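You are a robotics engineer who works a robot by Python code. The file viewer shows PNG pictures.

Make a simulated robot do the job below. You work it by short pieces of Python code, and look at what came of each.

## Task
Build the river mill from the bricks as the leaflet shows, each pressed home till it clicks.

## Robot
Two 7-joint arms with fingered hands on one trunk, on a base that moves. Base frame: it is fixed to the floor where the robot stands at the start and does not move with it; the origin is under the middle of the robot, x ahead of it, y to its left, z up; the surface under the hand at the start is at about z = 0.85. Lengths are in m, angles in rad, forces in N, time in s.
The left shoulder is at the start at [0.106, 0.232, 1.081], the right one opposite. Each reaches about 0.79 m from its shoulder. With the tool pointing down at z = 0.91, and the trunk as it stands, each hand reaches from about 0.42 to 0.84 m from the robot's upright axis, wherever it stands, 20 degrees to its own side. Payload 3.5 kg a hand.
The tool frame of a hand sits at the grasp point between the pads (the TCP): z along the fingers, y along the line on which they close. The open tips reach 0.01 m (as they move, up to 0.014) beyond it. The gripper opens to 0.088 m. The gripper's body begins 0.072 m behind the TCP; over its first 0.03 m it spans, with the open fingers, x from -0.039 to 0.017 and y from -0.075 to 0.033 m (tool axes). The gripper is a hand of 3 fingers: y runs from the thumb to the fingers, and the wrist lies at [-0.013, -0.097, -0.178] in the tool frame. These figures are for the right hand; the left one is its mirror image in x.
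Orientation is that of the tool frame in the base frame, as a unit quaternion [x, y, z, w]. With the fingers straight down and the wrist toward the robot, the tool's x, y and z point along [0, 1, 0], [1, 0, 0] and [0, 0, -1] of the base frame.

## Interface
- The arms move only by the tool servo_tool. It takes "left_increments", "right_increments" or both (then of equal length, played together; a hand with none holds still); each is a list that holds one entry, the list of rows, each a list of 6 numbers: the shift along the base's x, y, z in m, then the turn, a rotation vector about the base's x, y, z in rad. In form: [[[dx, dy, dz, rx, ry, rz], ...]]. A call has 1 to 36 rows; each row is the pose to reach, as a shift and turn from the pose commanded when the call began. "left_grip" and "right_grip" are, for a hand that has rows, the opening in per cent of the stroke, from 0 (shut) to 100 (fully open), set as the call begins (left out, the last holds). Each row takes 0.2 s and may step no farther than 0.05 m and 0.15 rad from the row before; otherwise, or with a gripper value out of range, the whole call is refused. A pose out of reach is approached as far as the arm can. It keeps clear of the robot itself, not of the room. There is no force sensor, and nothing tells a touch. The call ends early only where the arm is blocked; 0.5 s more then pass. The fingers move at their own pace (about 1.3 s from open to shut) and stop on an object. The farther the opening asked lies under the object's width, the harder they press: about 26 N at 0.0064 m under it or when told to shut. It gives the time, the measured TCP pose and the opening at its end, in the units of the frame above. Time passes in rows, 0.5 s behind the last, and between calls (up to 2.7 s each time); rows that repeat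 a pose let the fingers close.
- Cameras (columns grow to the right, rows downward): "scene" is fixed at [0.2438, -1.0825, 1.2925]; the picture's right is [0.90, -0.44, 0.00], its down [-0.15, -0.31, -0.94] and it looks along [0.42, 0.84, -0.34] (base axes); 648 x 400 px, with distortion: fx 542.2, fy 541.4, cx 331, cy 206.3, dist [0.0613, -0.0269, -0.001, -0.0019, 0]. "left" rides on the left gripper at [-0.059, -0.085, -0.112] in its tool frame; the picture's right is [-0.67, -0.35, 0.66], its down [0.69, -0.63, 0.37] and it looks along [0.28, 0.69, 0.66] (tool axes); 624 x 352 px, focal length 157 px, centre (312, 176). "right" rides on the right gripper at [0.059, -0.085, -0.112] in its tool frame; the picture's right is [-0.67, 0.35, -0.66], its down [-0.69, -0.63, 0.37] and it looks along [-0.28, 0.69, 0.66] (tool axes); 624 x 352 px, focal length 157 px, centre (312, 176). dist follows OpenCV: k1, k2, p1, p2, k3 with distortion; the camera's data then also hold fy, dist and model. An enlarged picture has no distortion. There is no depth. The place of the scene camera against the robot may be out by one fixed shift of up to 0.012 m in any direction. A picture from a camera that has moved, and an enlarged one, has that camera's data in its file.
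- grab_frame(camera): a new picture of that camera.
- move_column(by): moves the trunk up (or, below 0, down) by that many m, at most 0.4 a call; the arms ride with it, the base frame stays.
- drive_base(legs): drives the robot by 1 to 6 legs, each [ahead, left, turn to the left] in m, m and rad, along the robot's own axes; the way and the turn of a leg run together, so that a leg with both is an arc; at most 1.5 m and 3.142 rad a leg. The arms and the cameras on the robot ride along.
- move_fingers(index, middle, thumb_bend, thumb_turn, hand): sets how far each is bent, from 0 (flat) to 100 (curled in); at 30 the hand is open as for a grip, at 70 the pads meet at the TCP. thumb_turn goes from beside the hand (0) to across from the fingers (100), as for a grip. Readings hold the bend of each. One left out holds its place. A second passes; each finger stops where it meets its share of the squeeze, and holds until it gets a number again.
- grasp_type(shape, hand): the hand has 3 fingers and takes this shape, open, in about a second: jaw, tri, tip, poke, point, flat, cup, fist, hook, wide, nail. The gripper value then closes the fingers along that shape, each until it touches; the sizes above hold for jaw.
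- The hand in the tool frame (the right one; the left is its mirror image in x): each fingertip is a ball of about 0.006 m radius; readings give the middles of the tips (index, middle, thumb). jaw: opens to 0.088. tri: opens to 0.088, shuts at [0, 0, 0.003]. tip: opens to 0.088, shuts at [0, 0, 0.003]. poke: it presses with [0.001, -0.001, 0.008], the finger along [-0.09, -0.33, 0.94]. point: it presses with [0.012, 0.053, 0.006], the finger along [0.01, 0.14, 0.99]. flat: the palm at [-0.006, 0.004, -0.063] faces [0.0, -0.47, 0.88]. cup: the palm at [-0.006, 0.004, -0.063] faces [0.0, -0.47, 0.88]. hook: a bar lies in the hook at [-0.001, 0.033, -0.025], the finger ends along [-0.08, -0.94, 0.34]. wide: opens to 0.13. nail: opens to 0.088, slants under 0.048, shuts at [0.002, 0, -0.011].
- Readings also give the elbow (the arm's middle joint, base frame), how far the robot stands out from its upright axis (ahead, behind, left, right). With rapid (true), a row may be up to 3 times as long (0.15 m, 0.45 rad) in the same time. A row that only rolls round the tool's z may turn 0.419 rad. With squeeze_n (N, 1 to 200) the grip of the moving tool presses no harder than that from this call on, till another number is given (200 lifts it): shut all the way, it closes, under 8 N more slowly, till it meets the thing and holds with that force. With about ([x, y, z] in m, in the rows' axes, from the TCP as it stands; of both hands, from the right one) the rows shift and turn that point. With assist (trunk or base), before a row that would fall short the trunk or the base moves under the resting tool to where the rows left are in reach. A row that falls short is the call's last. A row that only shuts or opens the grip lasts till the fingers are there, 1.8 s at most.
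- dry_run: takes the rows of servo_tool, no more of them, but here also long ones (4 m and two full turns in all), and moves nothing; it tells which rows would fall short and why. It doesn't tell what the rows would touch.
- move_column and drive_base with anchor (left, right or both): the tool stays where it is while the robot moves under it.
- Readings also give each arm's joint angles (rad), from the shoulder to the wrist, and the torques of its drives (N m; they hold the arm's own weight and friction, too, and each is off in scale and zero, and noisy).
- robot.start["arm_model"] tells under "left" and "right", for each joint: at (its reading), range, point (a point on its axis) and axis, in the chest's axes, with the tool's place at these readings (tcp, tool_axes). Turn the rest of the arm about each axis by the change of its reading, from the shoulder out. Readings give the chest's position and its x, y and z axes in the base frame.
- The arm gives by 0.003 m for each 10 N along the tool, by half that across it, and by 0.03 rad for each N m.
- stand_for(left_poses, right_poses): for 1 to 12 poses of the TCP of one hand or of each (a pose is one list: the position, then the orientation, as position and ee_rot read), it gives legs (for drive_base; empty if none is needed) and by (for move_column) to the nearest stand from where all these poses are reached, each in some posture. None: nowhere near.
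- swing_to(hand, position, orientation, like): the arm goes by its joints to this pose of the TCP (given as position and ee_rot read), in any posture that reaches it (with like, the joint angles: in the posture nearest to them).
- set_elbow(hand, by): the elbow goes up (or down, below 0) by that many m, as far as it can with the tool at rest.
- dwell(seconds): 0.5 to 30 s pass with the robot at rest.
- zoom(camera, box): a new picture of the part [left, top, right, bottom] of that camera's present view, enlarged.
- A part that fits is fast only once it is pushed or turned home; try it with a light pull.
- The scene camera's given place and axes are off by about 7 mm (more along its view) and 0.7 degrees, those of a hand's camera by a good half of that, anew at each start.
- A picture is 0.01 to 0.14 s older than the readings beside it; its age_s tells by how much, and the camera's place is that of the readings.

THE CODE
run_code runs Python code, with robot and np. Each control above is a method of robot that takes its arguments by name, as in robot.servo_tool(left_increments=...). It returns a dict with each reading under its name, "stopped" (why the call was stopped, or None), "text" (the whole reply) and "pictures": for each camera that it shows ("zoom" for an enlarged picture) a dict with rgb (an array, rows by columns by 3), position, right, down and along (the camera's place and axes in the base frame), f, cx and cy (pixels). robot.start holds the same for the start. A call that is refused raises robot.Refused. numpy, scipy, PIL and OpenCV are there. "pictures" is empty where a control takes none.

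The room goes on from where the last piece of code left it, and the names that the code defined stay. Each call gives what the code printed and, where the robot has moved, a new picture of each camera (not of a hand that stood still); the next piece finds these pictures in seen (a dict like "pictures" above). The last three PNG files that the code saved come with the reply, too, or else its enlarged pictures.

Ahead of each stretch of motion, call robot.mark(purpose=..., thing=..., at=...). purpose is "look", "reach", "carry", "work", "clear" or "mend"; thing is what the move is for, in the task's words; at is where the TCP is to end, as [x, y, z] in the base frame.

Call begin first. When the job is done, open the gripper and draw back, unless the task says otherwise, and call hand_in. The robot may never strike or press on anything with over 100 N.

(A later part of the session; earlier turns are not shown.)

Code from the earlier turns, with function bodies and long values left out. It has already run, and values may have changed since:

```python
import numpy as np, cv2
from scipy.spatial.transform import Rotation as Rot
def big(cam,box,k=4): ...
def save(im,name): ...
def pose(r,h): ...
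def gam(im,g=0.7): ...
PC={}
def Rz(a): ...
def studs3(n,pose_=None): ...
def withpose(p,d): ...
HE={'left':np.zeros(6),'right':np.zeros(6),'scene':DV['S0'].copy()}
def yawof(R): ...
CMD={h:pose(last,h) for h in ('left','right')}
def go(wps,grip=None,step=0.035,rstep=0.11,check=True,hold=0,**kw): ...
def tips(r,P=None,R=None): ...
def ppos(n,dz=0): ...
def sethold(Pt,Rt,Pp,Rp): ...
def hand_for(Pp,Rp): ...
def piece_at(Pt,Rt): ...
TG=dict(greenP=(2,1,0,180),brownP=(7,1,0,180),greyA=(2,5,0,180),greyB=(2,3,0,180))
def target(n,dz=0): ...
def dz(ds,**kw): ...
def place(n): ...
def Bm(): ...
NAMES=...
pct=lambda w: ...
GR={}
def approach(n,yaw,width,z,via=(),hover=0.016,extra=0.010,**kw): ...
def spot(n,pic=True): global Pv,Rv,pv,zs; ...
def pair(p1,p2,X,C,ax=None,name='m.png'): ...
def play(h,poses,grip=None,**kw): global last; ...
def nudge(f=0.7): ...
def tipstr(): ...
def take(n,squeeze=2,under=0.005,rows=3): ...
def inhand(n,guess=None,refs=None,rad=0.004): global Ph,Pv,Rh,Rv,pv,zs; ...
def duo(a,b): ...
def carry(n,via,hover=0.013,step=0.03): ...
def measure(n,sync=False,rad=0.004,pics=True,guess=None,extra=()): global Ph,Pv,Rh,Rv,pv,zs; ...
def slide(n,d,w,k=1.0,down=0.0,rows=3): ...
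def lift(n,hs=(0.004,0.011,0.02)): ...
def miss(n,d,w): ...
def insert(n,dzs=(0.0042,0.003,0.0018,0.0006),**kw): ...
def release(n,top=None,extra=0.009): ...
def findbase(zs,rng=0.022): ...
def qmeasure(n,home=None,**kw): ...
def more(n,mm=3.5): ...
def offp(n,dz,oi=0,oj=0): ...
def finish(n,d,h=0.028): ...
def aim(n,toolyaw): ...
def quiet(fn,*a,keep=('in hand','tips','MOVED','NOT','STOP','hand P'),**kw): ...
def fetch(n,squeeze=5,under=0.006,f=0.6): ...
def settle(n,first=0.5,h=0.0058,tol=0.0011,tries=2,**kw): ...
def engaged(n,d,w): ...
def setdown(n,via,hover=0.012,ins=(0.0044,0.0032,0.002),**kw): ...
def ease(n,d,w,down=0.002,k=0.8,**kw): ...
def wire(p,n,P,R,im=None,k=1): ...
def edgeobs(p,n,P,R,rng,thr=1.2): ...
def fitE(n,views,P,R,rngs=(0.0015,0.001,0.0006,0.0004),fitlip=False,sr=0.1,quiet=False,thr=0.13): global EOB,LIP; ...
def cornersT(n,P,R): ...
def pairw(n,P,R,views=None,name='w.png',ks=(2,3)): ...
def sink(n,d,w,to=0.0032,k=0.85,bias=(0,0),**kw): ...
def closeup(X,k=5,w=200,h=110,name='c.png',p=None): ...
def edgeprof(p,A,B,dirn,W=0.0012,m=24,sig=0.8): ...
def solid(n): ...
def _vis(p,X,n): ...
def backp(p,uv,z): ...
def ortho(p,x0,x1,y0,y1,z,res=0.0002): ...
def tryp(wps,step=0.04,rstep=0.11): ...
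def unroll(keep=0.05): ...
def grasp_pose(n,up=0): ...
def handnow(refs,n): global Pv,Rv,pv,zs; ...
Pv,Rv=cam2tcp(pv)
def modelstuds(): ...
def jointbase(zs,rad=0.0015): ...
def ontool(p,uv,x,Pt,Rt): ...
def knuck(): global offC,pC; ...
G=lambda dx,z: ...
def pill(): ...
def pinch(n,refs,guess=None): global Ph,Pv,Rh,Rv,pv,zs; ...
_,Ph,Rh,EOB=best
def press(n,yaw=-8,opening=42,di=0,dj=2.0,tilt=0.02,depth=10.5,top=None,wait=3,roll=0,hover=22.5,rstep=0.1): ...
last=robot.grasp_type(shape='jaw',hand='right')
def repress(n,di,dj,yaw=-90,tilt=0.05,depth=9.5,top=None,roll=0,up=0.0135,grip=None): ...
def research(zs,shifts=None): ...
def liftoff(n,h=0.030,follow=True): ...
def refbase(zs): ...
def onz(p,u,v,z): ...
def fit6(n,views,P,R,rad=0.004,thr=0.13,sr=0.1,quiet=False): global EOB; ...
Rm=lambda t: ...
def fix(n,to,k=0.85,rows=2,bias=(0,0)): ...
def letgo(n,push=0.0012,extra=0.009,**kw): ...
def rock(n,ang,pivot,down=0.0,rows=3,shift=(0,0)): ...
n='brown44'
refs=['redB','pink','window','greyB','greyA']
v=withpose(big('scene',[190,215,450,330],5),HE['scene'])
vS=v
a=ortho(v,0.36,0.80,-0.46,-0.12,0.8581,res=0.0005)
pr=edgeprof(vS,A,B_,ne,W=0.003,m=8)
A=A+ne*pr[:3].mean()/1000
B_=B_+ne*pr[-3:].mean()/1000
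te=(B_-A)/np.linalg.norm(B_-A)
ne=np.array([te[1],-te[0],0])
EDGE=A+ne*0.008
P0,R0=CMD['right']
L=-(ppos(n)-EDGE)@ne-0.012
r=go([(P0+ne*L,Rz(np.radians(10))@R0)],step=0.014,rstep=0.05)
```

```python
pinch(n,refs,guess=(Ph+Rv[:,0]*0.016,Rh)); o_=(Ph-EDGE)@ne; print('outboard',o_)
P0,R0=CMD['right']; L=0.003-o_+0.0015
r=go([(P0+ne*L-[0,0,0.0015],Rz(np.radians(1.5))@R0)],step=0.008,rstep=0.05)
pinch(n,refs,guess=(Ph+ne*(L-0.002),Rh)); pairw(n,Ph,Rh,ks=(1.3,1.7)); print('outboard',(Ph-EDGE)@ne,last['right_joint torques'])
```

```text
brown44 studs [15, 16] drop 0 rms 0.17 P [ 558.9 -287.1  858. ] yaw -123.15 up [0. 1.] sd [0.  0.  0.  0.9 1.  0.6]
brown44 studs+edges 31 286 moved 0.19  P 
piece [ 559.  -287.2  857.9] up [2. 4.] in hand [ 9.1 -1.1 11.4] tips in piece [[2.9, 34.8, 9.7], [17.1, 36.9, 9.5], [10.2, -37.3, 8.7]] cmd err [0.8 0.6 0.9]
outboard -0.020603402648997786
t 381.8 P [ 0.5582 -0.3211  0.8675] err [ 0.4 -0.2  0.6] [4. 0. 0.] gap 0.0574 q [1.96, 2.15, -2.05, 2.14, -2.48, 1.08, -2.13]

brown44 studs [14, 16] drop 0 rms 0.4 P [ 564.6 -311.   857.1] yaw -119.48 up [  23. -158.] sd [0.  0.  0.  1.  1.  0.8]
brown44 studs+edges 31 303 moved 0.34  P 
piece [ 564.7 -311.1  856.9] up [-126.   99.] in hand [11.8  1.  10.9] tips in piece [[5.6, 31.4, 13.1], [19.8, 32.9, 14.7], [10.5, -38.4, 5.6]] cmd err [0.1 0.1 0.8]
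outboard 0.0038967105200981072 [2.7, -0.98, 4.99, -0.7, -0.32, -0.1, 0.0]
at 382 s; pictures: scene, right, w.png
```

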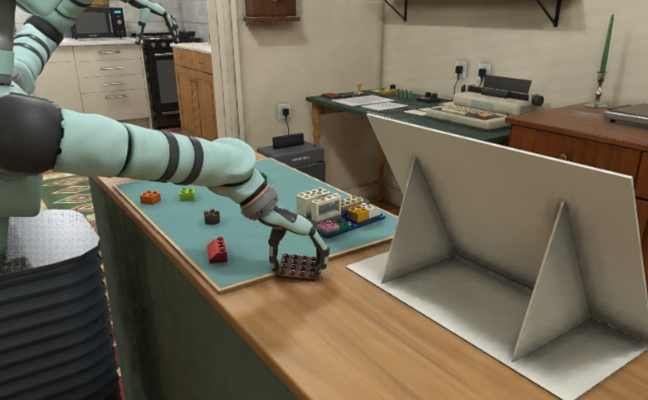

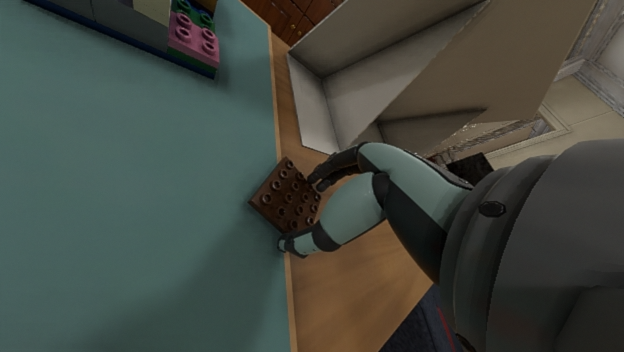

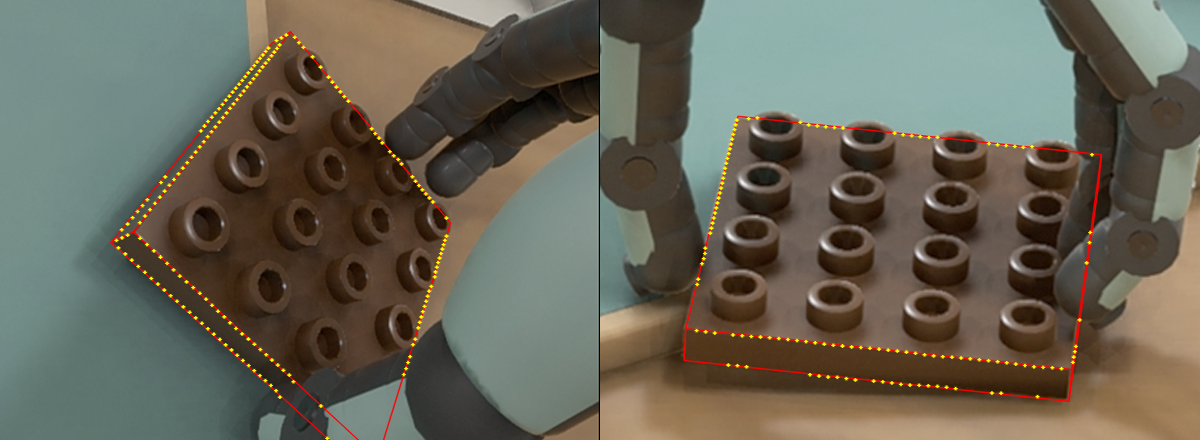

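```python
Rg=Rh@np.diag([-1.,1,-1]); 
for hz in (0.0072,0.008):
    Pg=Ph+Rh@np.array([-0.0013,-0.0004,hz]); tt=np.array([[5,43,3],[-9,43,3.2],[0,-44,2.2],[5,36,3],[-9,36,3.2],[0,-37,2.2]])/1000
    X=Pg+tt@Rg.T; print(hz,'z over mat',((X[:,2]-0.8581)*1000).round(1),'outboard',((X-EDGE)@ne*1000).round(1))
print('lowest corner',cornersT(n,Ph,Rh)[:,2].min())
Pg=Ph+Rh@np.array([-0.0013,-0.0004,0.0076]); P0,R0=CMD['right']
print(tryp([(Pg+[0,0,0.004],Rg),(Pg,Rg),(Pg+[0,0,0.03],Rg)],step=0.005,rstep=0.05))
```

```text
0.0072 z over mat [-0.5 -2.4  8.2  0.2 -1.7  7.5] outboard [ 25.1  36.1 -22.9  20.9  31.9 -18.7]
0.008 z over mat [ 0.3 -1.6  9.   1.  -1.   8.3] outboard [ 25.3  36.2 -22.8  21.1  32.  -18.6]
lowest corner 0.8497316744264709
every row is in reach
at 382 s; pictures: scene
```

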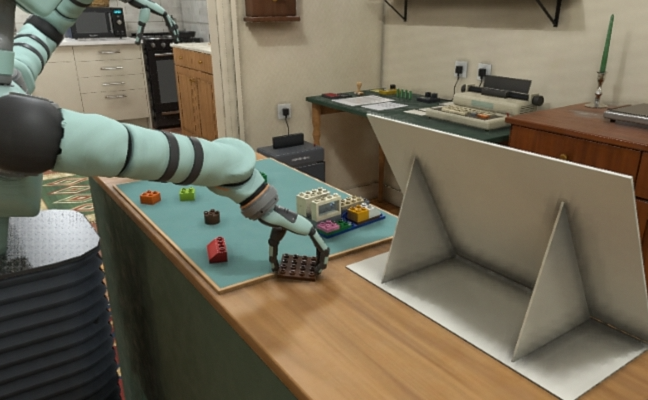

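```python
Rg=Rh@np.diag([-1.,1,-1]); Rg=Rot.from_rotvec(-0.018*Rg[:,0]-0.035*Rg[:,1]).as_matrix()@Rg
Pg=Ph+Rh@np.array([-0.0013,-0.0004,0.0072]); X=Pg+tt@Rg.T; print(((X[:,2]-0.8581)*1000).round(1),((X-Ph)@Rh*1000).round(1)[3:].tolist())
nudge(0.6); P0,R0=CMD['right']; rv=Rot.from_matrix(Rg@R0.T).as_rotvec(); Rq=lambda t:Rot.from_rotvec(rv*t).as_matrix()@R0
play('right',[(P0+[0,0,0.001],R0),(P0+[0,0,0.0025],R0),(P0+(Pg-P0)*0.5+[0,0,0.004],Rq(0.4)),(Pg+[0,0,0.003],Rq(0.85)),(Pg,Rg)],pct(0.075),squeeze_n=200)
pinch(n,refs,guess=(Ph,Rh)); pairw(n,Ph,Rh,ks=(1.3,1.7)); print(last['right_joint torques'])
```

```text
[ 0.1 -1.4  7.4  0.7 -0.8  6.9] [[-6.2, 35.6, 4.7], [7.8, 35.6, 5.0], [-1.2, -37.4, 4.3]]
t 383.3 P [ 0.5667 -0.3135  0.8649] err [ 1.5 -2.5  0.7] [-4.  3.  3.] gap 0.073 q [1.97, 2.12, -2.05, 2.05, -2.26, 1.01, -2.22]

brown44 studs [11, 16] drop 0 rms 0.44 P [ 564.4 -312.   857. ] yaw -119.75 up [  21. -156.] sd [0.  0.  0.  1.2 1.1 0.8]
brown44 studs+edges 27 315 moved 0.38  P 
piece [ 564.6 -312.2  856.7] up [-123.   95.] in hand [-1.4 -0.9  7.8] tips in piece [[-7.0, 44.0, 5.5], [6.8, 43.0, 5.0], [-1.6, -42.9, 5.3]] cmd err [ 1.1 -1.3  0.4]
[3.61, 0.0, 5.51, -0.71, -0.2, -0.17, 0.02]
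at 383 s; pictures: scene, right, w.png
```

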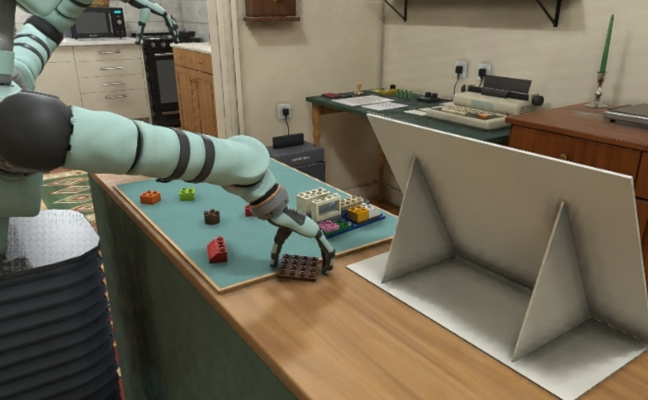

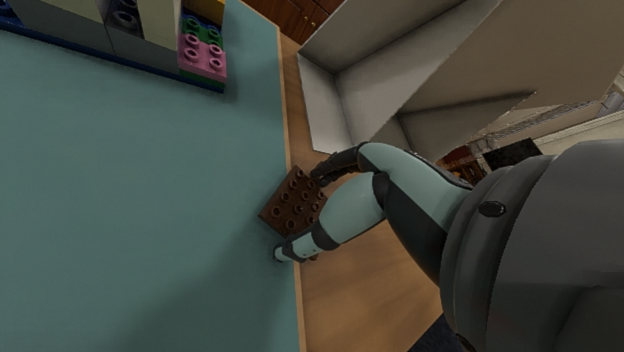

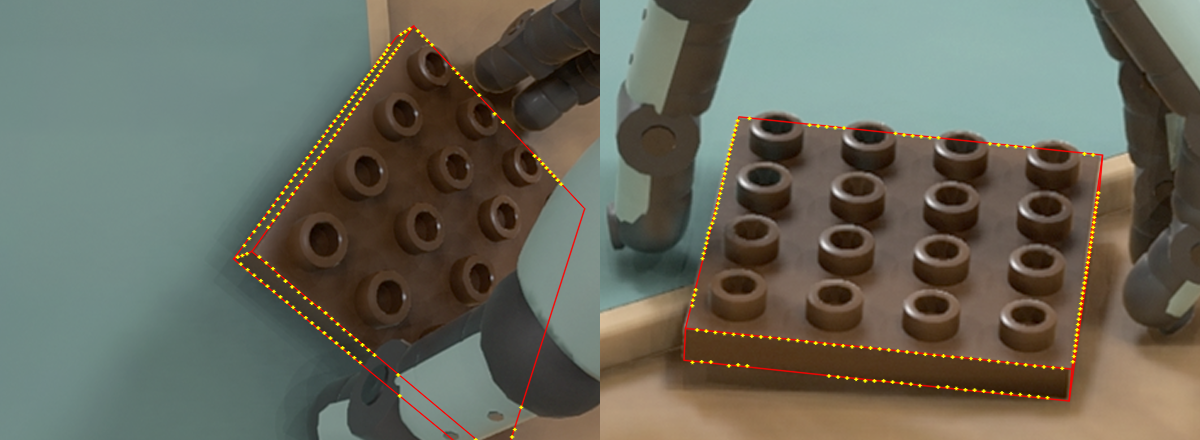

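```python
P0,R0=CMD['right']; H=(P0-[0,0,0.0009],R0)
r=play('right',[H]*4,pct(0.0585),squeeze_n=4.5); print(tipstr(),r['right_joint torques'])
pinch(n,refs,guess=(Ph,Rh))
tz=((tips(last,Pv,Rv)-Ph)@Rh)[:,2]
if tz.max()<0.0058:
    aim(n,-90); robot.mark(purpose='carry',thing=NAMES[n],at=hand_for(*target(n))[0].tolist())
    r=dz([0.003,0.008,0.015]); pinch(n,refs,guess=(Ph+[0,0,0.014],Rh))
pairw(n,Ph,Rh,ks=(1.3,1.7))
```

```text
t 385.0 P [ 0.5664 -0.3129  0.8641] err [ 1.2 -1.9  0.8] [-4.  3.  3.] gap 0.0628 q [1.96, 2.12, -2.05, 2.05, -2.26, 1.01, -2.22]
[[4.8, 36.1, 4.5], [-9.3, 36.7, 3.1], [0.2, -36.5, 3.3]] [3.59, -0.61, 5.09, -1.3, -0.08, -0.11, -0.01]

brown44 studs [11, 16] drop 0 rms 0.26 P [ 564.9 -313.   856.9] yaw -120.17 up [  21. -150.] sd [0.  0.  0.  1.1 1.1 0.7]
brown44 studs+edges 27 280 moved 0.22  P 
piece [ 565.  -313.   856.7] up [-121.   90.] in hand [-1.5  0.5  7.5] tips in piece [[-6.9, 35.5, 3.1], [7.1, 36.2, 5.0], [-1.4, -37.1, 3.9]] cmd err [ 0.3 -1.3  1.1]
aim (2, 4, 0.0576, 180) off 0.7
t 386.1 P [ 0.5649 -0.3134  0.8785] err [-0.3 -2.4  0.2] [-4.  3.  3.] gap 0.06 q [2.01, 2.15, -2.03, 2.06, -2.24, 1.07, -2.29]
[3.84, -0.8, 5.57, -1.31, -0.07, -0.2, -0.05] [[5.0, 34.9, 2.8], [-9.3, 36.7, 3.1], [0.2, -36.5, 3.3]]

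brown44 studs [11, 16] drop 0 rms 0.24 P [ 564.5 -313.7  871.2] yaw -119.88 up [  21. -156.] sd [0.  0.  0.  1.1 1.1 0.7]
brown44 studs+edges 27 276 moved 0.21  P 
piece [ 564.6 -313.8  871. ] up [-122.   92.] in hand [-1.4  0.3  7. ] tips in piece [[-6.8, 34.5, 4.3], [7.5, 36.4, 4.5], [-1.5, -36.9, 3.2]] cmd err [ 0.  -2.3 -0.2]
at 386 s; pictures: scene, right, w.png
```

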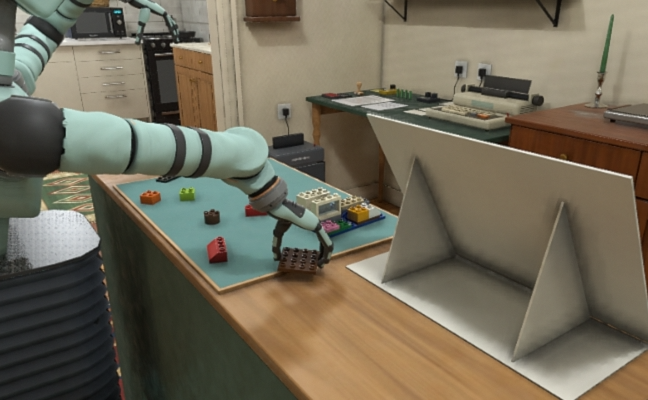

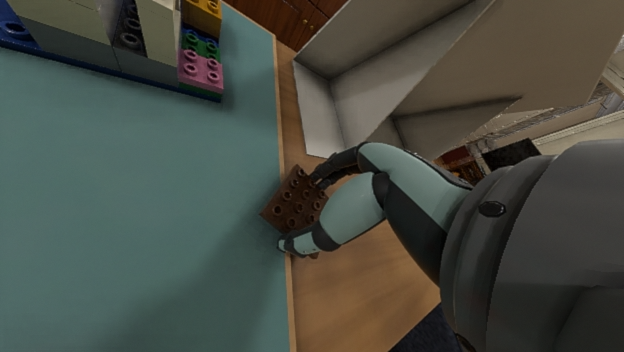

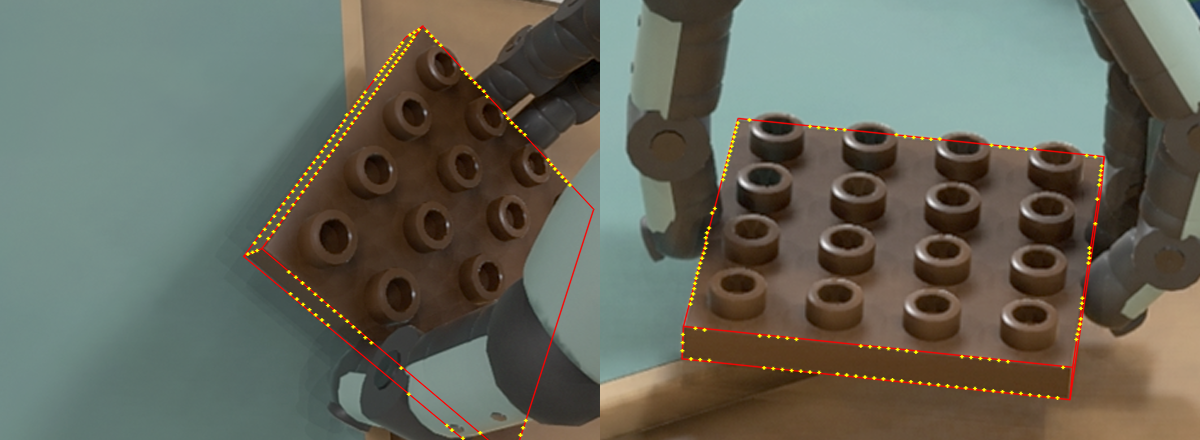

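```python
Hf=offp(n,0.012); R0=CMD['right'][1]; Rm=lambda t:Rot.from_rotvec(t*Rot.from_matrix(Hf[1]@R0.T).as_rotvec()).as_matrix()@R0
r=go([(np.array([0.572,-0.29,0.912]),Rm(0.2)),(np.array([0.615,-0.21,0.958]),Rm(0.7)),offp(n,0.028),Hf],step=0.03,rstep=0.1)
if r and not r.get('bad'): d,w=qmeasure(n)
```

```text
t 388.7 P [ 0.6787 -0.1546  0.941 ] err [ 0.4 -1.7 -0.1] [ 1.  2. -0.] gap 0.0588 q [2.09, 1.26, -1.89, 1.62, -2.44, 2.08, -1.7]
cmd err [ 1.2 -0.1 -0.3] [-2.  5. -1.] | in hand [-1.8  0.4  6.7] tips [[7.1, -34.4, 4.1], [-7.1, -36.3, 4.3], [0.9, 37.3, 4.1]] | >> brown44 off target (i,j,up) mm [ 0.74 -0.46 12.03] turn mrad [ 7. -3.  7.] | brown44 studs [11, 13] drop 0 rms 0.39 | brown44 studs+edges 24 292 moved 0.08
at 389 s; pictures: scene, right, m.png
```

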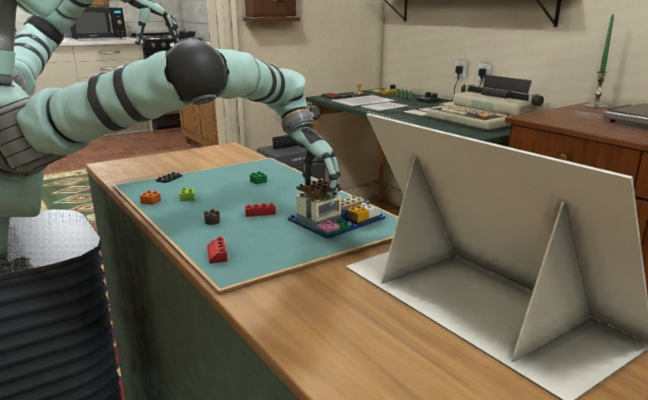

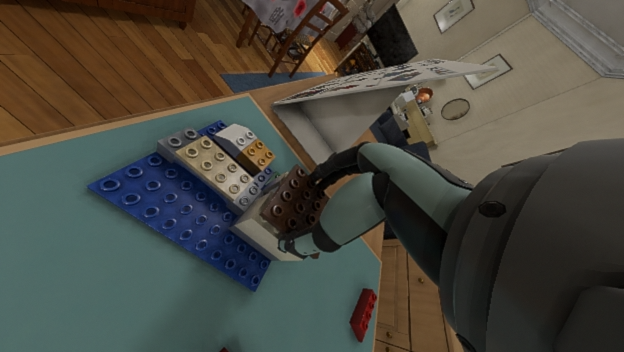

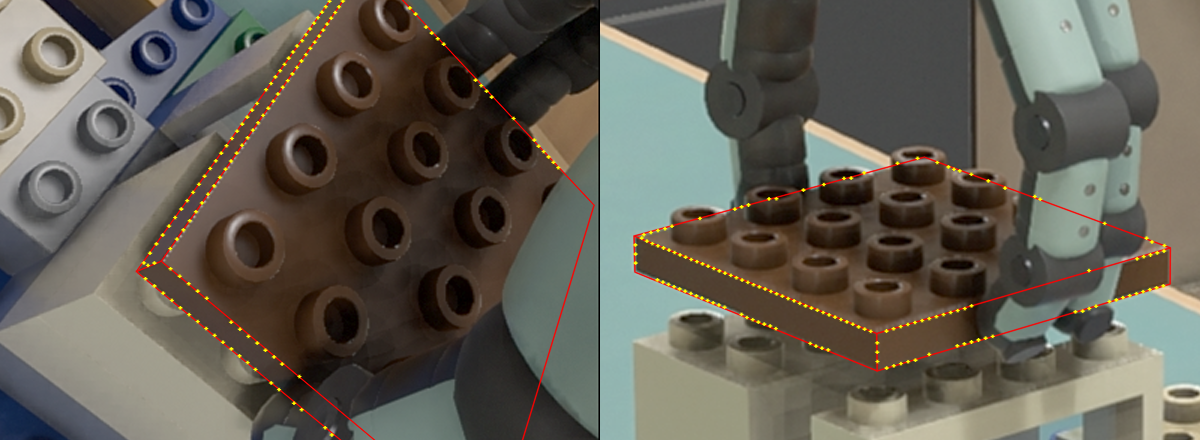

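```python
nudge(0.6); go([offp(n,0.008),offp(n,0.0050)],step=0.004,rstep=0.03,check=False); d,w=qmeasure(n)
```

```text
t 389.6 P [ 0.6782 -0.1534  0.9327] err [-0.4 -0.7 -1.1] [ 2. -2.  0.] gap 0.0588 q [2.07, 1.25, -1.89, 1.62, -2.44, 2.08, -1.68]
cmd err [ 0.4  0.5 -0.4] [ 0.  1. -0.] | in hand [-1.8  0.5  6.7] tips [[6.9, -34.4, 4.3], [-7.4, -36.2, 4.6], [1.3, 37.3, 3.8]] | >> brown44 off target (i,j,up) mm [0.48 0.37 4.62] turn mrad [-1.  4. -1.] | brown44 studs [11, 13] drop 0 rms 0.37 | brown44 studs+edges 24 307 moved 0.18
at 390 s; pictures: scene, right, m.png
```

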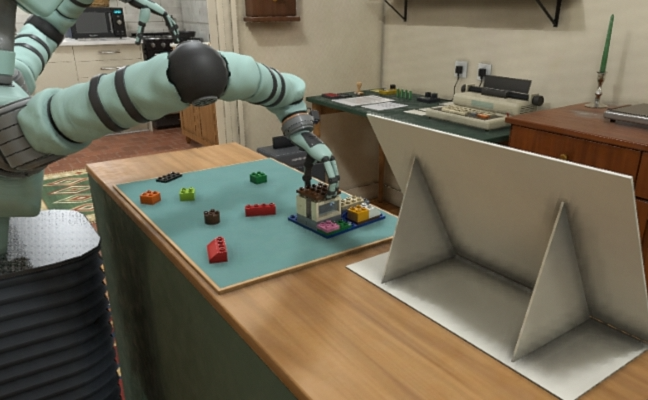

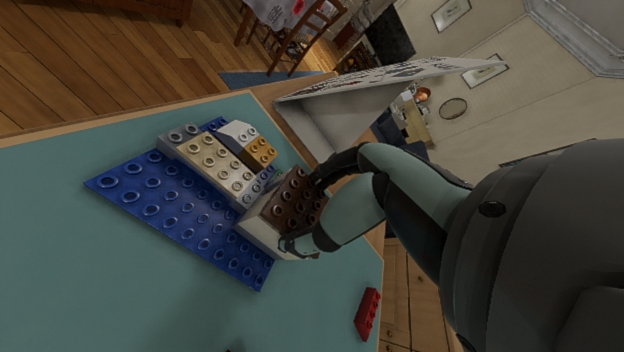

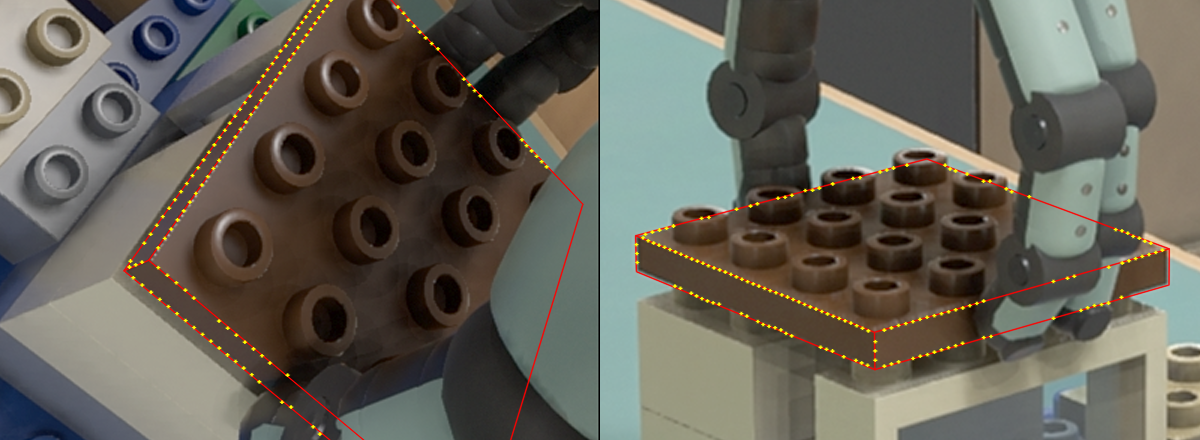

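```python
d,w=sink(n,d,w,to=0.0033,k=0.7)
```

```text
t 390.7 P [ 0.6778 -0.1544  0.9328] err [-0.6 -1.4  0.4] [ 4. -2.  2.] gap 0.0599 q [2.07, 1.25, -1.89, 1.63, -2.44, 2.08, -1.68]
cmd err [ 0.4 -0.1 -0. ] [ 1.  1. -2.] | in hand [-1.8  0.2  6.7] tips [[6.9, -34.7, 4.3], [-7.4, -36.4, 4.6], [1.8, 37.3, 4.0]] | >> brown44 off target (i,j,up) mm [ 0.02 -0.14  3.65] turn mrad [-0.  2. -1.] | brown44 studs [11, 13] drop 0 rms 0.34 | brown44 studs+edges 24 287 moved 0.25
at 391 s; pictures: scene, m.png
```

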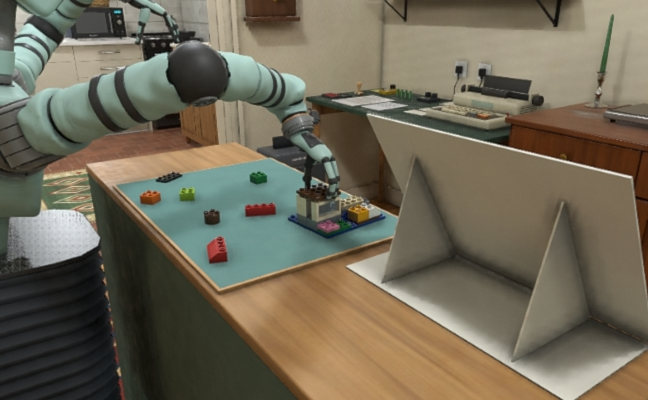

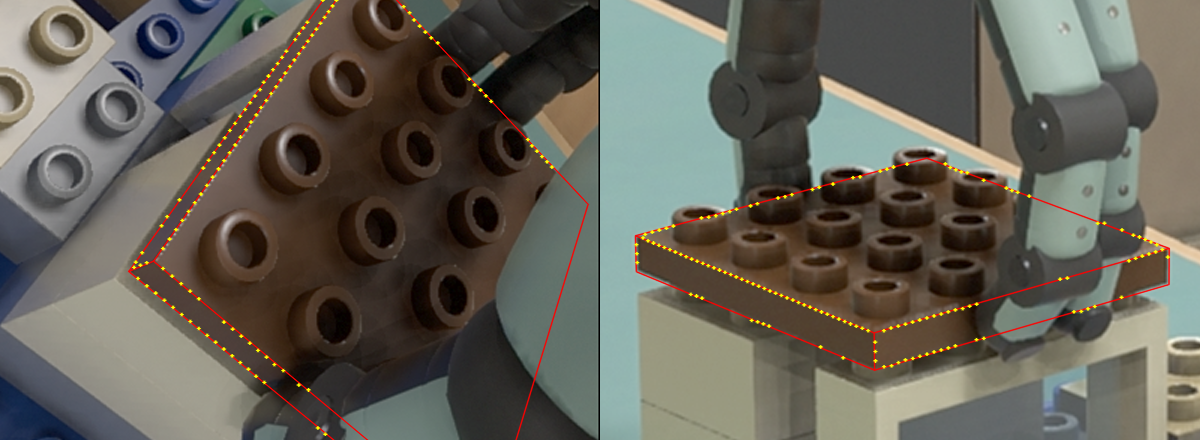

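```python
d,w=letgo(n,push=0.0008,extra=0.011)
if engaged(n,d,w):
    nudge(0.7); d,w=press(n,yaw=-98,opening=42,di=1.6,dj=0.3,tilt=0.008,roll=0.04,depth=13,wait=3,hover=24)
```

```text
t 391.1 P [ 0.6777 -0.1545  0.9329] err [-0.7 -1.5  1.3] [ 4. -2.  2.] gap 0.0614 q [2.07, 1.25, -1.89, 1.63, -2.44, 2.08, -1.68]
t 393.6 P [ 0.6796 -0.1547  0.9511] err [ 1.2 -1.7 -0.4] [ 4. -2. -0.] gap 0.073 q [2.12, 1.25, -1.9, 1.61, -2.43, 2.11, -1.73]
cmd err [0.9 0.4 0.3] [ 0.  0. -2.] | in hand [-1.6  0.  26.2] tips [[7.8, -42.9, 23.8], [-6.6, -41.4, 24.1], [2.9, 43.4, 22.4]] | >> brown44 off target (i,j,up) mm [ 0.03 -0.01  3.62] turn mrad [-4. -0. -1.] | brown44 studs [13, 13] drop 0 rms 0.26 | brown44 studs+edges 26 326 moved 0.17 
t 396.3 P [ 0.6781 -0.154   0.9435] err [-0.1 -1.  16. ] [  6. -15.   8.] gap 0.0357 q [2.07, 1.26, -1.86, 1.63, -2.44, 2.1, -1.55]
torque q1 -2.5
cmd err [-0.1  0.3 14.3] [  4. -13.   4.] | in hand [-2.6  0.8 19.8] tips [[3.8, -24.7, 16.6], [-10.3, -21.8, 16.2], [6.0, 22.3, 18.0]] | >> brown44 off target (i,j,up) mm [-0.05 -0.04 -0.22] turn mrad [-3.  2. -1.] | brown44 studs [10, 8] drop 1 rms 0.39 | brown44 studs+edges 19 396 moved 0.11 
tips [[3.8, -24.7, 16.6], [-10.3, -21.8, 16.2], [6.0, 22.3, 18.0]]
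at 396 s; pictures: scene, right, m.png
```

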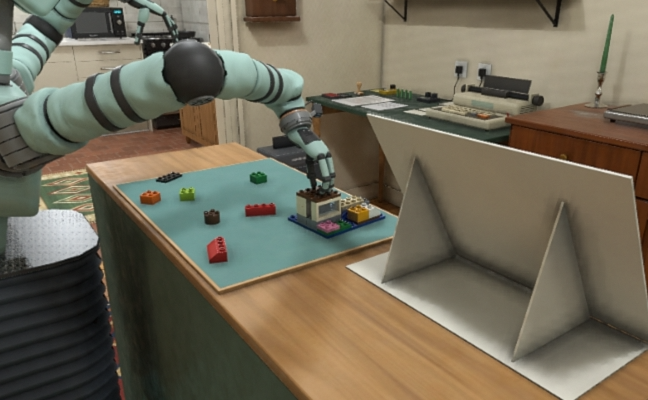

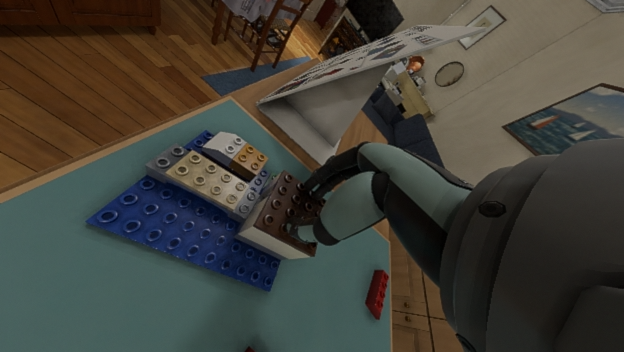

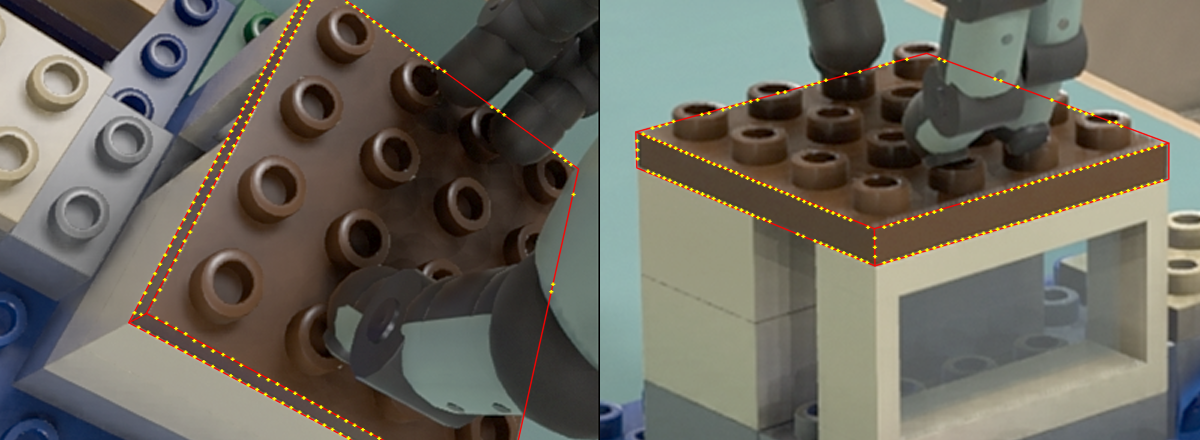

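```python
def liftoff(n,h=0.030,follow=False):
    robot.mark(purpose='clear',thing=NAMES[n],at=(CMD['right'][0]+[0,0,h]).tolist())
    t=np.array(last['right_fingertips']); f=t[:2,1].mean(); sep=f-t[2,1]-0.0123
    P0,R0=CMD['right']; e=Pv-P0; L=max(e[2],0.004)
    play('right',[(P0+[0,0,z],R0) for z in (0.4*L,0.75*L,1.05*L,L+0.004,L+0.011,max(h,L+0.02))],max(2,pct(sep)) if follow else None)
    d,w=qmeasure(n,home=0); b=-0.003*TG[n][2]; ok=-0.00025<d[2]-b<0.00012 and np.abs(w[:2]).max()<0.009
    if ok: place(n); print(n,'HOME')
    else: print('NOT HOME')
    return ok
ok=liftoff(n,h=0.036)
if ok:
    n='redA'
    r=approach(n,-14,0.064,0.0135,via=[(np.array([0.625,-0.085,0.962]),-50)],hover=0.02,extra=0.011,dx=-0.0005,dy=0.0004)
    if r and not r.get('bad'): spot(n)
```

```text
t 398.3 P [ 0.6763 -0.1538  0.9623] err [-1.9 -0.8 -1.2] [ 4. -1.  6.] gap 0.0364 q [2.13, 1.27, -1.89, 1.62, -2.44, 2.15, -1.61]
cmd err [-0.5  0.5 -0.4] [ 2. -2.  3.] | in hand [-2.8  0.7 41. ] tips [[3.3, -24.6, 37.8], [-10.5, -22.4, 37.4], [4.5, 25.2, 37.7]] | >> brown44 off target (i,j,up) mm [ 0.01  0.1  -0.13] turn mrad [ 1. -0. -0.] | brown44 studs [13, 15] drop 0 rms 0.34 | brown44 studs+edges 28 413 moved 0.12 
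brown44 HOME
t 401.4 P [ 0.5902 -0.0389  0.8915] err [-2.2 -1.3 -0.1] [-2. -1.  6.] gap 0.0763 q [1.98, 1.42, -1.8, 2.3, -2.59, 1.54, -1.78]
right fit {'redA': 3} drop 0 rms 0.07 d [ 0.4 -0.4 -0.   0.3 -0.1 -0.3]
redA studs [3, 4] drop 0 rms 0.1 pose [592.2 -37.  858.1] 165.79
hand P [590.4 -39.1 890.6] yaw -14.06 tilt mrad [-0.2 -0.9] | cmd err [-2.  -1.4 -1. ] [-0. -1.  2.]
tips vs piece (tool x,y,-up) [[2.0, 41.8, -28.4], [-11.9, 41.8, -28.9], [-2.8, -43.9, -29.8]]
at 401 s; pictures: scene, right, m.png
```

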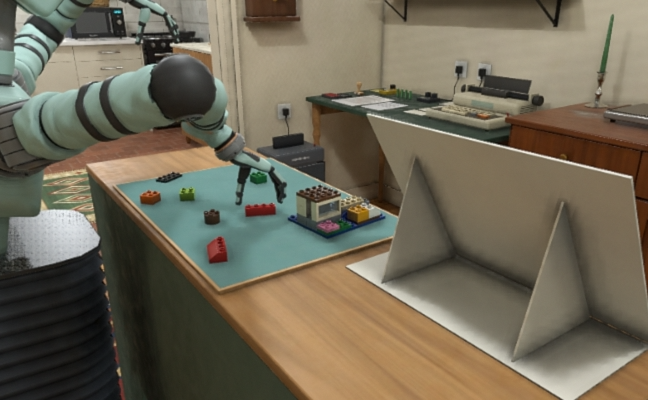

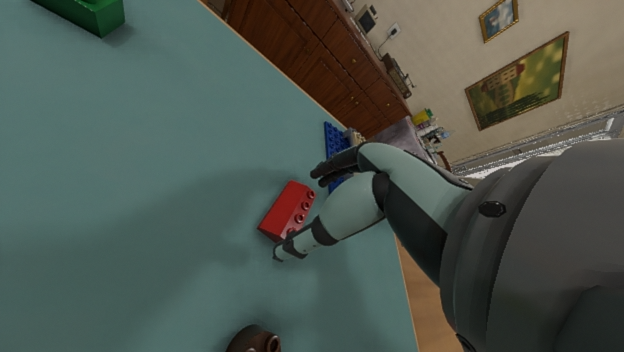

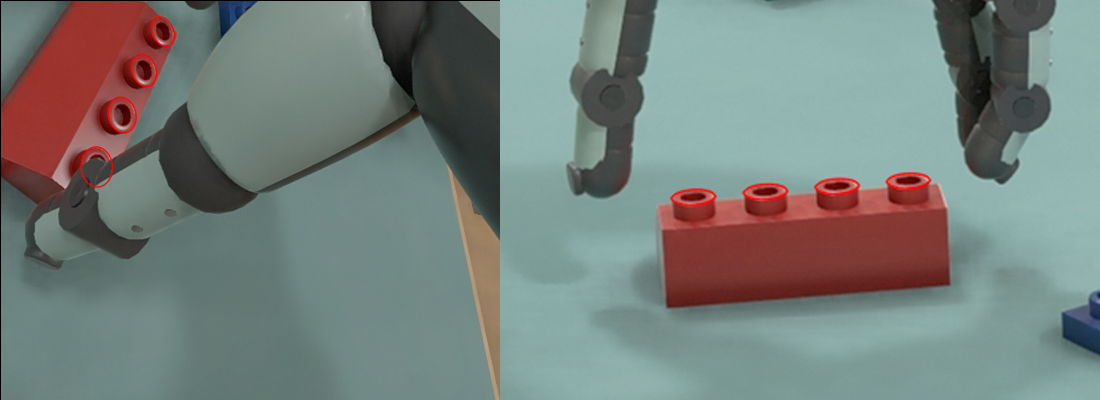

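```python
nudge(0.5); r=take(n,squeeze=5,under=0.006)
if r:
    Pt,Rt=pose(last,'right'); sethold(Pt,Rt,ppos(n),Rz(PC[n]['pose'][3])); print(TG[n],np.degrees(yawof(hand_for(*target(n))[1])))
    robot.mark(purpose='carry',thing=NAMES[n],at=hand_for(*target(n))[0].tolist())
    dz([0.005,0.014,0.028]); pinch(n,['base','green','round','lime'],guess=piece_at(*pose(last,'right'))); pairw(n,Ph,Rh,ks=(1.5,2))
```

```text
t 402.5 P [ 0.5917 -0.0369  0.8714] err [-0.7  0.7 -0.2] [-2. -1.  7.] gap 0.0763 q [1.93, 1.4, -1.81, 2.29, -2.64, 1.52, -1.74]
t 404.0 P [ 0.5918 -0.0369  0.8715] err [-0.6  0.7 -0.1] [-2. -1.  7.] gap 0.0624 q [1.93, 1.4, -1.81, 2.29, -2.64, 1.52, -1.74]
tips [[5.0, 36.8, 3.2], [-9.2, 37.3, 2.5], [-0.7, -36.4, 2.9]]
(3, 4, 0.064, 90) -75.17912550990881
t 405.2 P [ 0.5913 -0.0384  0.9007] err [-1.1 -0.8  1.1] [-1.  2.  7.] gap 0.062 q [2.0, 1.43, -1.78, 2.29, -2.56, 1.56, -1.81]
[10.03, 1.0, 4.94, -0.97, -0.39, 0.01, 0.0] [[5.0, 36.8, 3.2], [-9.2, 37.3, 2.5], [-0.7, -36.4, 2.9]]

redA studs 7 edge pts [150, 90] of 364 lip 7.0  P  [593.5 -36.8 888.1]
piece [593.5 -36.8 888.1] up [-13.   4.] in hand [ 0.6  1.5 12.5] tips in piece [[-35.3, -4.6, 9.4], [-35.8, 9.6, 10.3], [37.9, 1.1, 9.5]] cmd err [-0.4  0.7  1. ]
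at 405 s; pictures: scene, right, w.png
```

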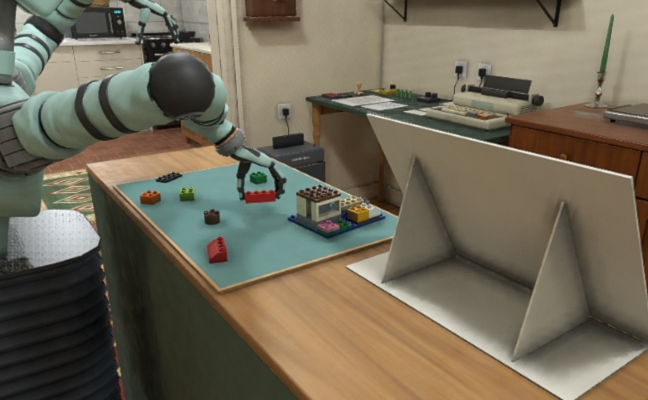

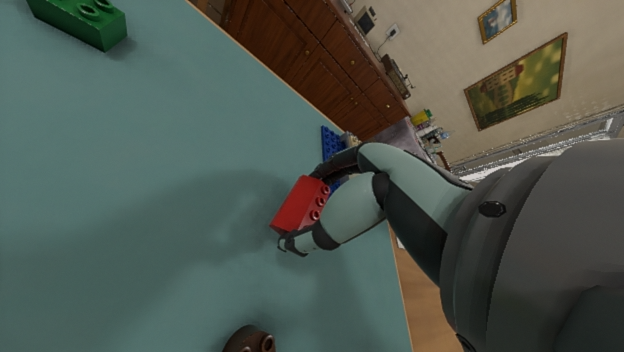

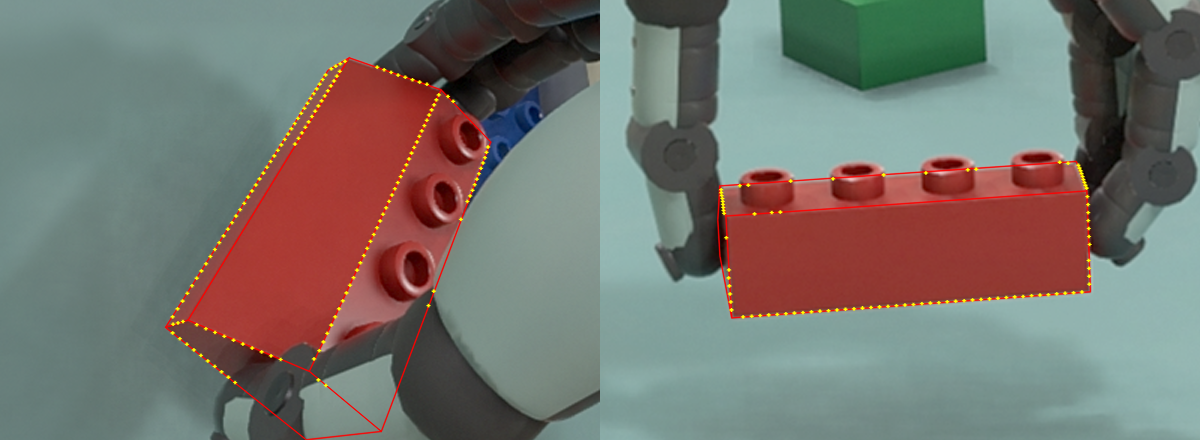

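```python
Hf=offp(n,0.012); R0=CMD['right'][1]; Rm=lambda t:Rot.from_rotvec(t*Rot.from_matrix(Hf[1]@R0.T).as_rotvec()).as_matrix()@R0
r=go([(np.array([0.602,-0.047,0.942]),Rm(0.2)),(np.array([0.65,-0.10,0.97]),Rm(0.72)),offp(n,0.027),Hf],step=0.03,rstep=0.12)
if r and not r.get('bad'): d,w=qmeasure(n)
```

```text
t 408.1 P [ 0.6914 -0.148   0.9522] err [-0.1  0.4 -0.9] [-2.  5.  4.] gap 0.0619 q [2.09, 1.24, -1.87, 1.57, -2.43, 2.09, -1.73]
cmd err [-0.4  1.1  0.3] [-2.  5.  2.] | in hand [ 0.9  1.2 12.2] tips [[4.4, -35.6, 9.0], [-9.8, -36.1, 10.0], [-1.5, 37.6, 9.2]] | >> redA off target (i,j,up) mm [ 0.23  1.47 12.63] turn mrad [ 7. -4.  4.] | redA studs 7 edge pts [141, 141] of 375 lip 7.0
at 408 s; pictures: scene, right, m.png
```

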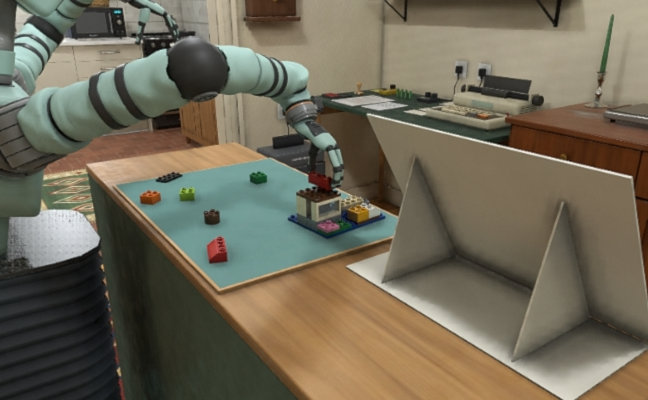

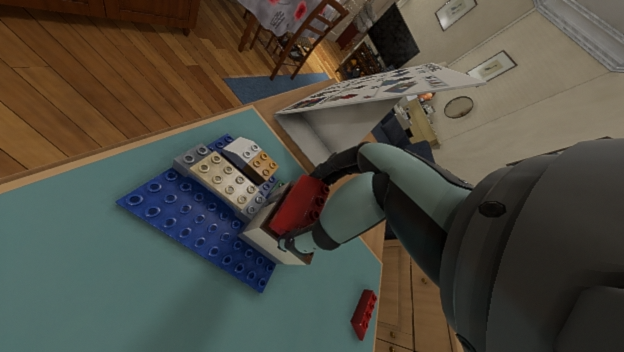

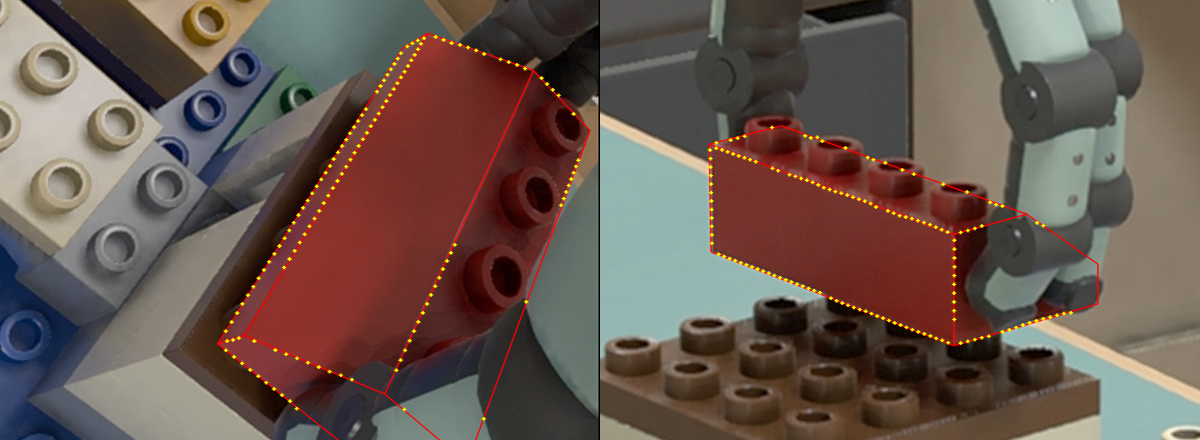

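```python
def seat(n,h=0.0050,k0=0.6,off=(0,0),tries=3):
    nudge(k0); go([offp(n,0.008,*(np.array(off)*2)),offp(n,h,*off)],step=0.004,rstep=0.03,check=False); d,w=qmeasure(n)
    for t in range(tries):
        if engaged(n,d,w): break
        if miss(n,d,w)>0.003 or d[2]>0.008: print('FAR OFF'); break
        if np.abs(w[:2]).max()>0.025: d,w=fix(n,0.0044)
        elif d[2]>0.0044: d,w=sink(n,d,w,to=0.0034 if miss(n,d,w)<0.0009 else 0.0039,k=0.8)
        else: slide(n,d,w,k=0.95,down=0.0004,rows=2); d,w=qmeasure(n)
    print('ENGAGED' if engaged(n,d,w) else 'not engaged'); return d,w
d,w=seat(n)
```

```text
t 409.1 P [ 0.6908 -0.149   0.9459] err [-0.5 -0.4  0.2] [ 5.  0. -1.] gap 0.0619 q [2.08, 1.23, -1.87, 1.57, -2.43, 2.08, -1.71]
cmd err [ 0.6  0.7 -0.4] [ 2. -0. -4.] | in hand [ 0.8  1.3 12.3] tips [[4.2, -35.5, 9.4], [-10.0, -35.9, 10.4], [-1.1, 37.8, 9.1]] | >> redA off target (i,j,up) mm [0.62 0.49 4.42] turn mrad [-2.  9. -6.] | redA studs 7 edge pts [148, 148] of 379 lip 7.0 
t 410.0 P [ 0.6899 -0.1501  0.9451] err [-1.1 -0.9 -0.1] [ 4. -2.  2.] gap 0.0609 q [2.07, 1.24, -1.87, 1.58, -2.44, 2.07, -1.71]
cmd err [-0.   0.1 -1.1] [ 3. -1.  1.] | in hand [ 1.6  0.8 12. ] tips [[4.0, -34.7, 9.3], [-10.4, -36.4, 10.0], [-2.3, 37.3, 8.8]] | >> redA off target (i,j,up) mm [0.19 0.05 3.56] turn mrad [  5. -14.   0.] | redA studs 7 edge pts [149, 132] of 381 lip 7.0 
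ENGAGED
at 410 s; pictures: scene, right, m.png
```

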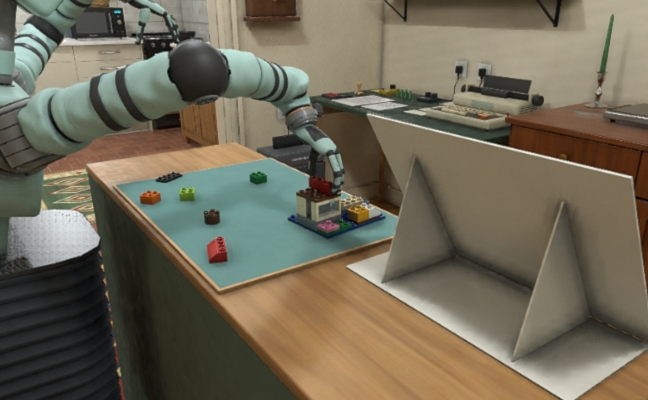

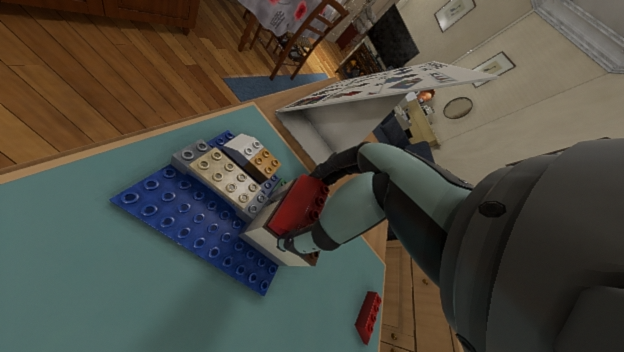

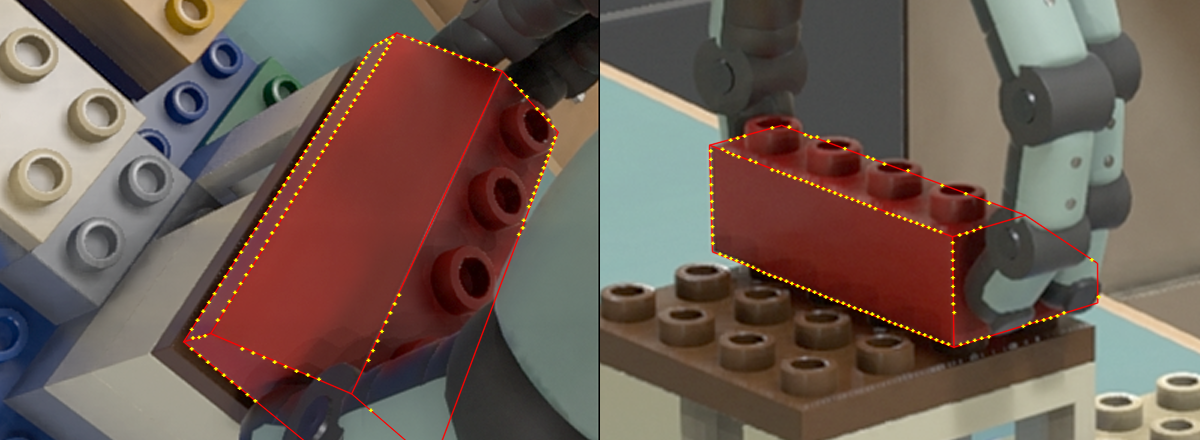

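```python
import inspect
d,w=qmeasure(n)
print(((tips(last,Pv,Rv)-Ph)@Bm()*1000).round(1).tolist())
print(((studs3(n,) if False else 0)))
```

```text
cmd err [-0.1  0.1 -1.1] [ 3. -1.  1.] | in hand [ 1.6  0.8 12. ] tips [[3.9, -34.7, 9.3], [-10.4, -36.4, 10.0], [-2.3, 37.3, 8.8]] | >> redA off target (i,j,up) mm [0.2  0.05 3.57] turn mrad [  5. -14.   0.] | redA studs 7 edge pts [148, 131] of 380 lip 7.0 
[[3.9, -34.7, 9.3], [-10.4, -36.4, 10.0], [-2.3, 37.3, 8.8]]
0
at 410 s; pictures: m.png
```

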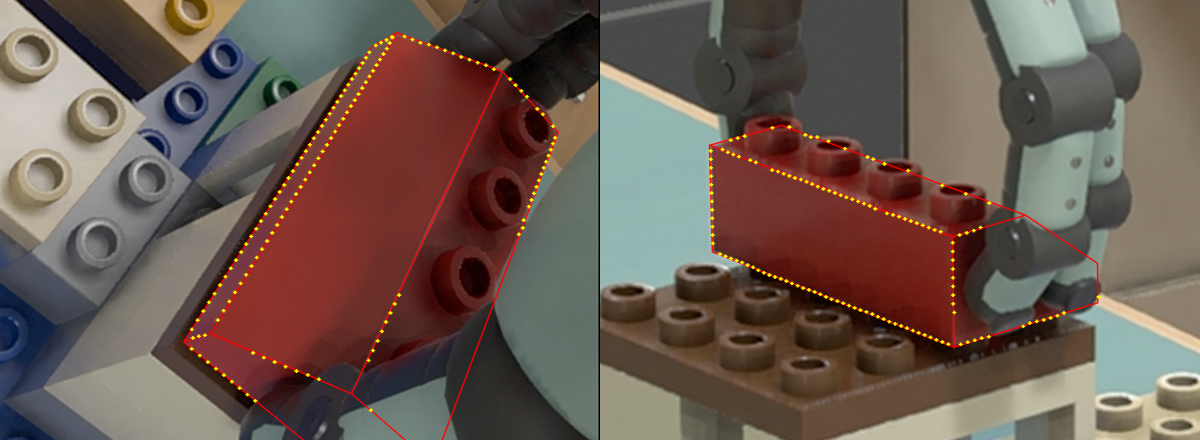

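```python
d,w=letgo(n,push=0.0008)
print(tipstr())
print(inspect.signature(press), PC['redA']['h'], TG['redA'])
```

```text
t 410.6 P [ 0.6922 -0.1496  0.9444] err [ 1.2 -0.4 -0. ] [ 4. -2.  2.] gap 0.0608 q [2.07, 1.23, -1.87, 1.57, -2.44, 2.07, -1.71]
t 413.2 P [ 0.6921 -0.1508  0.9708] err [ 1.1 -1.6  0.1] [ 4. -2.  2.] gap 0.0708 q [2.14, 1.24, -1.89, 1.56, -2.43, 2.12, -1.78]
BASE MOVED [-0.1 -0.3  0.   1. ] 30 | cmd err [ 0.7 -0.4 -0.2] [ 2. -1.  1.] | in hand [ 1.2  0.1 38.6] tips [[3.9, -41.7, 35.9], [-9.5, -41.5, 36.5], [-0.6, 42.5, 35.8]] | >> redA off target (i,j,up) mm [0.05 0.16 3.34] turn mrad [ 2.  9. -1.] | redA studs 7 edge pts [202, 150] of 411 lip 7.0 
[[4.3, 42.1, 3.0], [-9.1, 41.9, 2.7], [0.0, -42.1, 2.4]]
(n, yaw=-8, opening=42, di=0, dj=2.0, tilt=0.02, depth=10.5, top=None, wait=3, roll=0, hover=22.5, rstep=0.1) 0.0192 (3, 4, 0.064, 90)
at 413 s; pictures: scene, right, 2490_zoom.png, 2491_zoom.png, 2492_zoom.png
```

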